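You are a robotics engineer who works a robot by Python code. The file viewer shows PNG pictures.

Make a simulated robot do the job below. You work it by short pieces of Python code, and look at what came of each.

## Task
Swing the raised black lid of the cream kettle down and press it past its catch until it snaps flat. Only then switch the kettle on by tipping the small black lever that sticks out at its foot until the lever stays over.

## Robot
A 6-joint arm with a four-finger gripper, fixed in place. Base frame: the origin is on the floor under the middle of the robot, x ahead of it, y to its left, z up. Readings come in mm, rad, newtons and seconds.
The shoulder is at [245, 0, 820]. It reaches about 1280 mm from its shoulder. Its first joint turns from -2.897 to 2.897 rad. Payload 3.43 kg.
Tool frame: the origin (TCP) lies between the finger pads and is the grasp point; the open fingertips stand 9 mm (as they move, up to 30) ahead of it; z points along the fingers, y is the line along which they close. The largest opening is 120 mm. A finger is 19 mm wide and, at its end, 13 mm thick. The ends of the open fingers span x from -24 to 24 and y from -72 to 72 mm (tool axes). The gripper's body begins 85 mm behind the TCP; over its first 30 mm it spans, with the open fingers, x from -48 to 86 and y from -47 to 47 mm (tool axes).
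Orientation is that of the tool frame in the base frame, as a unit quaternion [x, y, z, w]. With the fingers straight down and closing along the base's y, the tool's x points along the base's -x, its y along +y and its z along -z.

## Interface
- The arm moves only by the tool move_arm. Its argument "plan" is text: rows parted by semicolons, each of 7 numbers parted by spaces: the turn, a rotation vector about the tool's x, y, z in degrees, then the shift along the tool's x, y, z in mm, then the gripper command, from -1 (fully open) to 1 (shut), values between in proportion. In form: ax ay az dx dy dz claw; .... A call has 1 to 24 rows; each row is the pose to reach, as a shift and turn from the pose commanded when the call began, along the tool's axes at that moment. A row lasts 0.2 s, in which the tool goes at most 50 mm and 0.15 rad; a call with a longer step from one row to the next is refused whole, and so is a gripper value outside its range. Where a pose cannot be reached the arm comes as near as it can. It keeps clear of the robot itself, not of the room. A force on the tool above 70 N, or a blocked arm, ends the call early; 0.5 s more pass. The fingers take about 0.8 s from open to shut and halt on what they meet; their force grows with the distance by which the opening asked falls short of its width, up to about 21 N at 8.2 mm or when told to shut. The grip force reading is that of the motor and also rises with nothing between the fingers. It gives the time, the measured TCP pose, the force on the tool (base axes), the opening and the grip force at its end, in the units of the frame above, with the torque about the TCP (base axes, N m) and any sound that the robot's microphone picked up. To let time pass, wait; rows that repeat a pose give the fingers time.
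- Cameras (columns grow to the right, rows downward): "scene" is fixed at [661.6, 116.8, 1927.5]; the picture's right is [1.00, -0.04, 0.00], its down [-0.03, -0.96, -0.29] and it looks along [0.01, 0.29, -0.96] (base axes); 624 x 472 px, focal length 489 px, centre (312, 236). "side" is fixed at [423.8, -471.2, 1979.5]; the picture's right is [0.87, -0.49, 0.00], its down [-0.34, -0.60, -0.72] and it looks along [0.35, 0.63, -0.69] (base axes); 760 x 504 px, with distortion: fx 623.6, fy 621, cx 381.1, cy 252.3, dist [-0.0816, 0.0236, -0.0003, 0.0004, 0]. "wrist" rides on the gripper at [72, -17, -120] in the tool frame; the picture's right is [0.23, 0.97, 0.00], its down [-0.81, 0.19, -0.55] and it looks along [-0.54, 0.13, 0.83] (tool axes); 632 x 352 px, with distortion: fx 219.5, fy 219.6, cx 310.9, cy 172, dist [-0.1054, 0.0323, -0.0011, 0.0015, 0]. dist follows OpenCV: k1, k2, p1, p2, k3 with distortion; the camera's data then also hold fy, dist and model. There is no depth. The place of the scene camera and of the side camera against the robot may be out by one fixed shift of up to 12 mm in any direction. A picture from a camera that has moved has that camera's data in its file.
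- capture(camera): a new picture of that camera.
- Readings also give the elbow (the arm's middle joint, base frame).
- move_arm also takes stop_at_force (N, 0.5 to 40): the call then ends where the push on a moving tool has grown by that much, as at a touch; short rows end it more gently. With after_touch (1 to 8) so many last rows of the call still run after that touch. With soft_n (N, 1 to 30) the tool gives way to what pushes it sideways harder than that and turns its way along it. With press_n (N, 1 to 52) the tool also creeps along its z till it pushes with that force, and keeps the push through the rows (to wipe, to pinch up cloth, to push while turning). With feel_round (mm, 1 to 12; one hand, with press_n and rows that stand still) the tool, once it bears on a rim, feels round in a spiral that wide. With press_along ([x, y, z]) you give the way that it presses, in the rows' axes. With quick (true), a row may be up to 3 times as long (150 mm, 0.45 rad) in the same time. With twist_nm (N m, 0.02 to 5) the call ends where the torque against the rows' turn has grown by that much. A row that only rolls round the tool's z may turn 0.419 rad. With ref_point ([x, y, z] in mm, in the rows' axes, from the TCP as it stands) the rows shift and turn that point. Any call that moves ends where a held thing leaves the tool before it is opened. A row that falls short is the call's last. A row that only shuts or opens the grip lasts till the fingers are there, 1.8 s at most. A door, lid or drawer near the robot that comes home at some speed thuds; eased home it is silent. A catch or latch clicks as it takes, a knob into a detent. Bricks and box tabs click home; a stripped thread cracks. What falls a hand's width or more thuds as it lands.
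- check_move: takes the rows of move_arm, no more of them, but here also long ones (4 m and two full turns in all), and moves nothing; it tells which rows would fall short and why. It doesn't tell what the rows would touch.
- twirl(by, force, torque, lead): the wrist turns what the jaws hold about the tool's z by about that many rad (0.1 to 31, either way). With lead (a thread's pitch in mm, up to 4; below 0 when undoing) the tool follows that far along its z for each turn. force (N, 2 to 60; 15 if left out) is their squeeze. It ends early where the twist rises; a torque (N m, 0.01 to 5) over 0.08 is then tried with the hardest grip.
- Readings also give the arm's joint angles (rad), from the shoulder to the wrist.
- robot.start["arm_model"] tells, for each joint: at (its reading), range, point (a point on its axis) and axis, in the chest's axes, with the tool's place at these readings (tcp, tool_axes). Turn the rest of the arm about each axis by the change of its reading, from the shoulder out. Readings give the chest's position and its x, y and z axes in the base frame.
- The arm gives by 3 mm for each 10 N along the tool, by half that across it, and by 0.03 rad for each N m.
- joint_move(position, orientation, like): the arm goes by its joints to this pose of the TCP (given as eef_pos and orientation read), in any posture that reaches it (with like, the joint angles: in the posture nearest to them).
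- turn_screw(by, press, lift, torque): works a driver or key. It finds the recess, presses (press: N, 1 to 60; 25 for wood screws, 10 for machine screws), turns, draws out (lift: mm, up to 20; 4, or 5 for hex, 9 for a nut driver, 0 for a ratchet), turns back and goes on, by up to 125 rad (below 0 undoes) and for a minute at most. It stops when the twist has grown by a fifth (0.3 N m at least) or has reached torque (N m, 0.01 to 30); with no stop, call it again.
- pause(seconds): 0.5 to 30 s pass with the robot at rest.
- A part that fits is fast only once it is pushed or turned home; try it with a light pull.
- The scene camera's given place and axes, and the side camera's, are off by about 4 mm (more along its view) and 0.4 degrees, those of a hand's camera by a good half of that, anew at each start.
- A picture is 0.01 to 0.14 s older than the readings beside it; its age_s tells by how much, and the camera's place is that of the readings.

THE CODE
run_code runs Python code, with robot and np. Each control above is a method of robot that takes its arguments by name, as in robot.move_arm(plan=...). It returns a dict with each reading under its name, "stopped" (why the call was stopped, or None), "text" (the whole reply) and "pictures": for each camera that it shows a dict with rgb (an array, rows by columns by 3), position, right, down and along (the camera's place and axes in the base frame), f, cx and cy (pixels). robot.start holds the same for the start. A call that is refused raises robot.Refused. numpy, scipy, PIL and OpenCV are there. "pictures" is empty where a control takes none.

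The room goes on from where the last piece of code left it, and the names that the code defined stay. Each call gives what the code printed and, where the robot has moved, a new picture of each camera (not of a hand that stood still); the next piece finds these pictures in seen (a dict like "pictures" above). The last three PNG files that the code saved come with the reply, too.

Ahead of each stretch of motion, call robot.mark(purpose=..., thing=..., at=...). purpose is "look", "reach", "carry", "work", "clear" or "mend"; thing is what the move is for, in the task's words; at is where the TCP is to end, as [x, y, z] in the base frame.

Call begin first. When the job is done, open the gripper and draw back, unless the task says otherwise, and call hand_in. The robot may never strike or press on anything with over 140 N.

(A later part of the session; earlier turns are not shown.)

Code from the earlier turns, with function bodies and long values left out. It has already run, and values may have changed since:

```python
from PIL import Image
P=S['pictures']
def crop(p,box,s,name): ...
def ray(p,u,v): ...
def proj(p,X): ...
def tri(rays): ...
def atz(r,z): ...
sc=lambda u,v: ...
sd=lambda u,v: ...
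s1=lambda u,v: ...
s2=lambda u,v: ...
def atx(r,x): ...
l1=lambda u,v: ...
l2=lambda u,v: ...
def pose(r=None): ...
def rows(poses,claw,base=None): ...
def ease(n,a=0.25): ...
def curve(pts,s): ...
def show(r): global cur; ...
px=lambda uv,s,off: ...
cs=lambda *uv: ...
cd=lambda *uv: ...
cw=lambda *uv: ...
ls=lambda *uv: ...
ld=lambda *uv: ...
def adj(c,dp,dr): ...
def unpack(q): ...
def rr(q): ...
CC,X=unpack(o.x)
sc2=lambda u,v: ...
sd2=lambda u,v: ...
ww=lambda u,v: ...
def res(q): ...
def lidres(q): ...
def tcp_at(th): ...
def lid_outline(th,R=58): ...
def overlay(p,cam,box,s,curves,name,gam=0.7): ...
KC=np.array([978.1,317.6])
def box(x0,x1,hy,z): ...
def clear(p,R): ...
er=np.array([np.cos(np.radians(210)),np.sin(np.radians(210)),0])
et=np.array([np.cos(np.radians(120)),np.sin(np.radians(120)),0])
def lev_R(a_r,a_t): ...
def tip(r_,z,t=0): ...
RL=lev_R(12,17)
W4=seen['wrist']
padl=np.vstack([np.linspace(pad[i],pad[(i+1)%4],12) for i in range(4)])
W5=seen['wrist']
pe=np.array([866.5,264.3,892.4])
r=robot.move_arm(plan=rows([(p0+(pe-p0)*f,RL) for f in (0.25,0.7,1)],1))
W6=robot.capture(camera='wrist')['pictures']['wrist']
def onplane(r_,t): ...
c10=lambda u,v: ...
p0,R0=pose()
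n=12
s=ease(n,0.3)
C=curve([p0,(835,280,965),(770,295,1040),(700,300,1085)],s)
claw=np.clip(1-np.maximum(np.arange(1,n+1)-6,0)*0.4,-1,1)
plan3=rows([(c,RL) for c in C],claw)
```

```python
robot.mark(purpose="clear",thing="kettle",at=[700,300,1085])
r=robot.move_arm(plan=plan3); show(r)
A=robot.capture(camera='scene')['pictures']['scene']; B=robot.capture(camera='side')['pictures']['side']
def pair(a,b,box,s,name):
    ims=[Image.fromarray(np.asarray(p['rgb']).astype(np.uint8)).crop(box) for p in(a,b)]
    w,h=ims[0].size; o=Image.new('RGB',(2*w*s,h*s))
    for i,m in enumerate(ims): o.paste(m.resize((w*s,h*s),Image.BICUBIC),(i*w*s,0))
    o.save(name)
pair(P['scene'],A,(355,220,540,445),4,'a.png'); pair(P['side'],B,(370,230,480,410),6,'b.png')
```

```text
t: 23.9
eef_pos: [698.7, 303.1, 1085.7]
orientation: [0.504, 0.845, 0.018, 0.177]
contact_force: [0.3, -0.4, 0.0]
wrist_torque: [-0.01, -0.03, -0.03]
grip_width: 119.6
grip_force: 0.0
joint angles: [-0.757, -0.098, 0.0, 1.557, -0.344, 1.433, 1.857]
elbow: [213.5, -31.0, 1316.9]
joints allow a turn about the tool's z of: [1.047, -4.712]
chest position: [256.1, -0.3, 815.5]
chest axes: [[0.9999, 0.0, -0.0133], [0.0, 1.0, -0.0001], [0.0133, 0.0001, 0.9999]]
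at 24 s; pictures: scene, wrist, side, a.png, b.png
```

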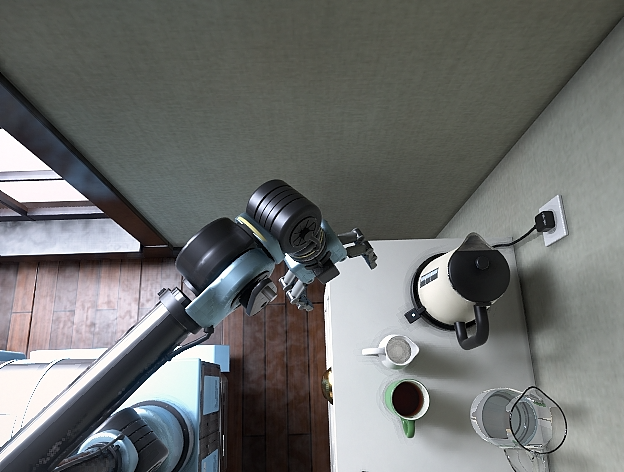

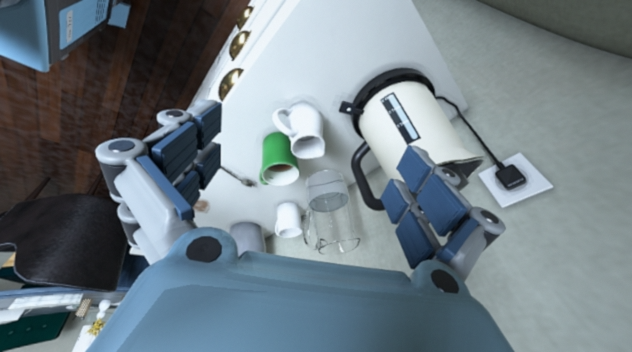

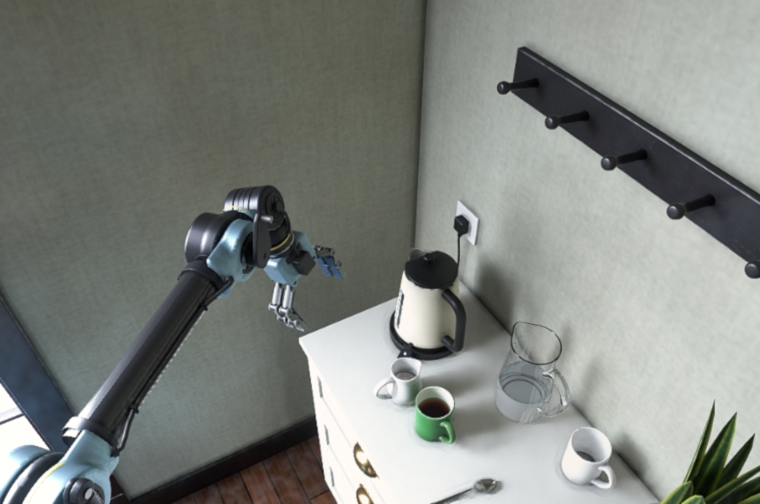

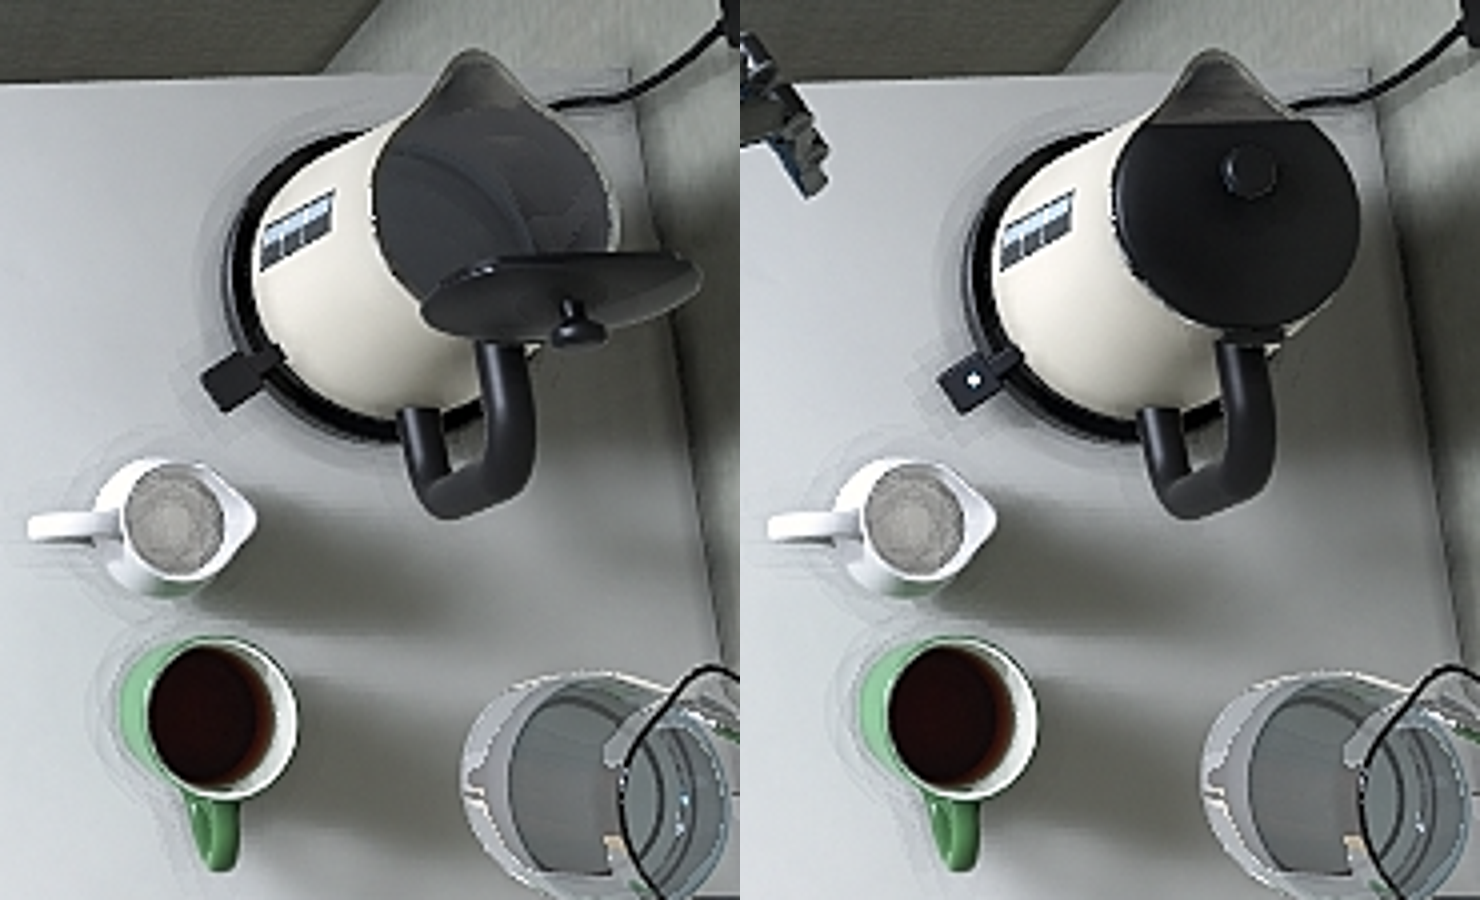

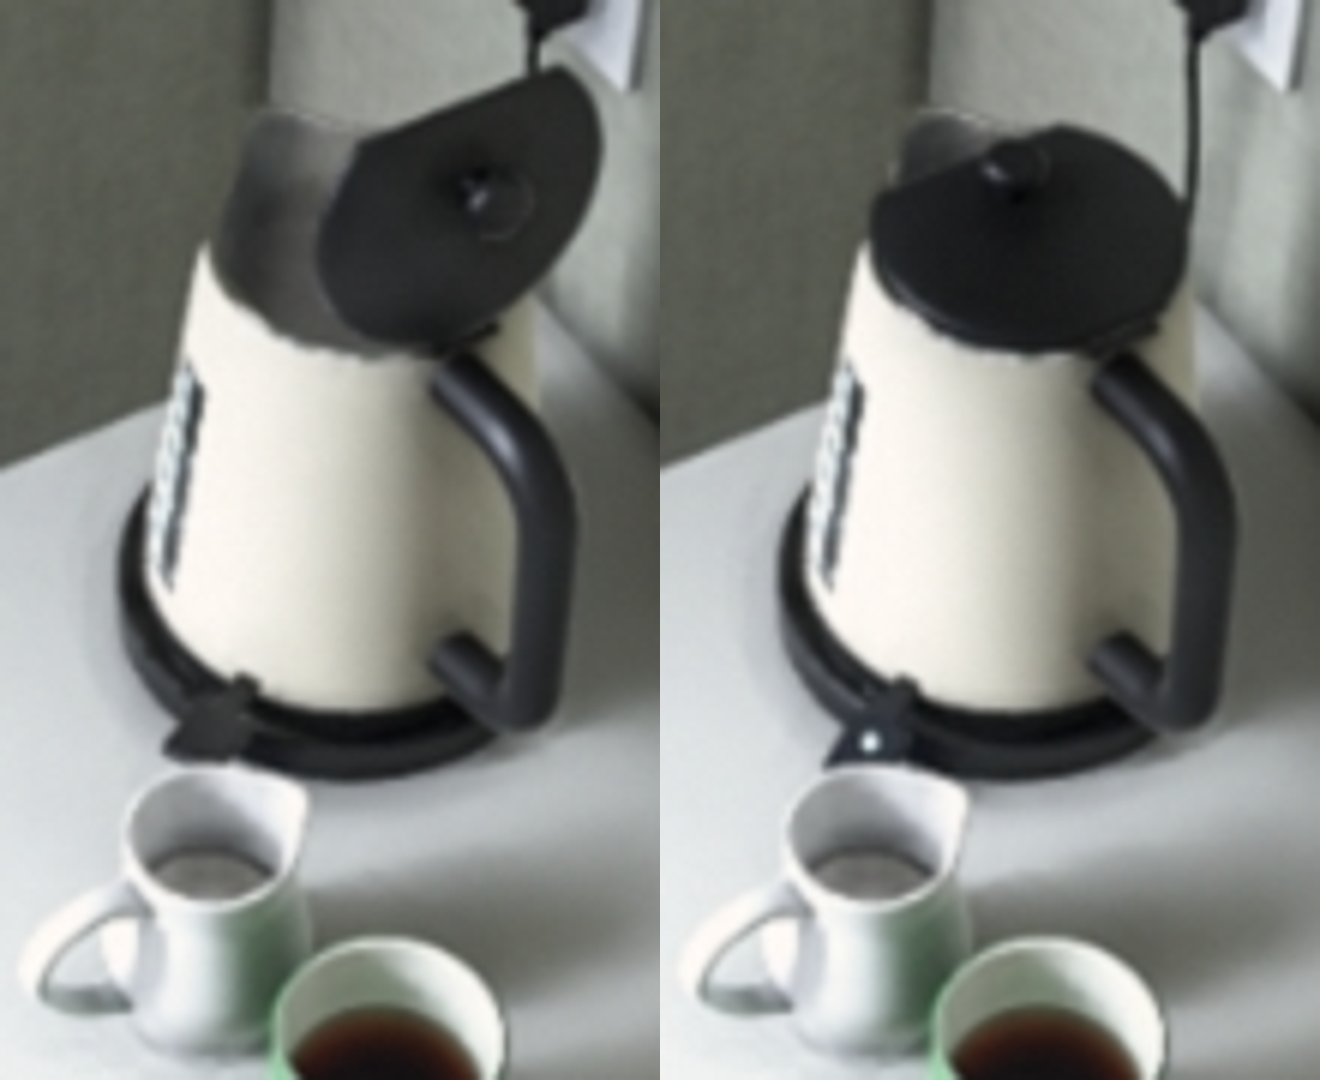

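Request:
hand_in()

```text
Handed in.
```

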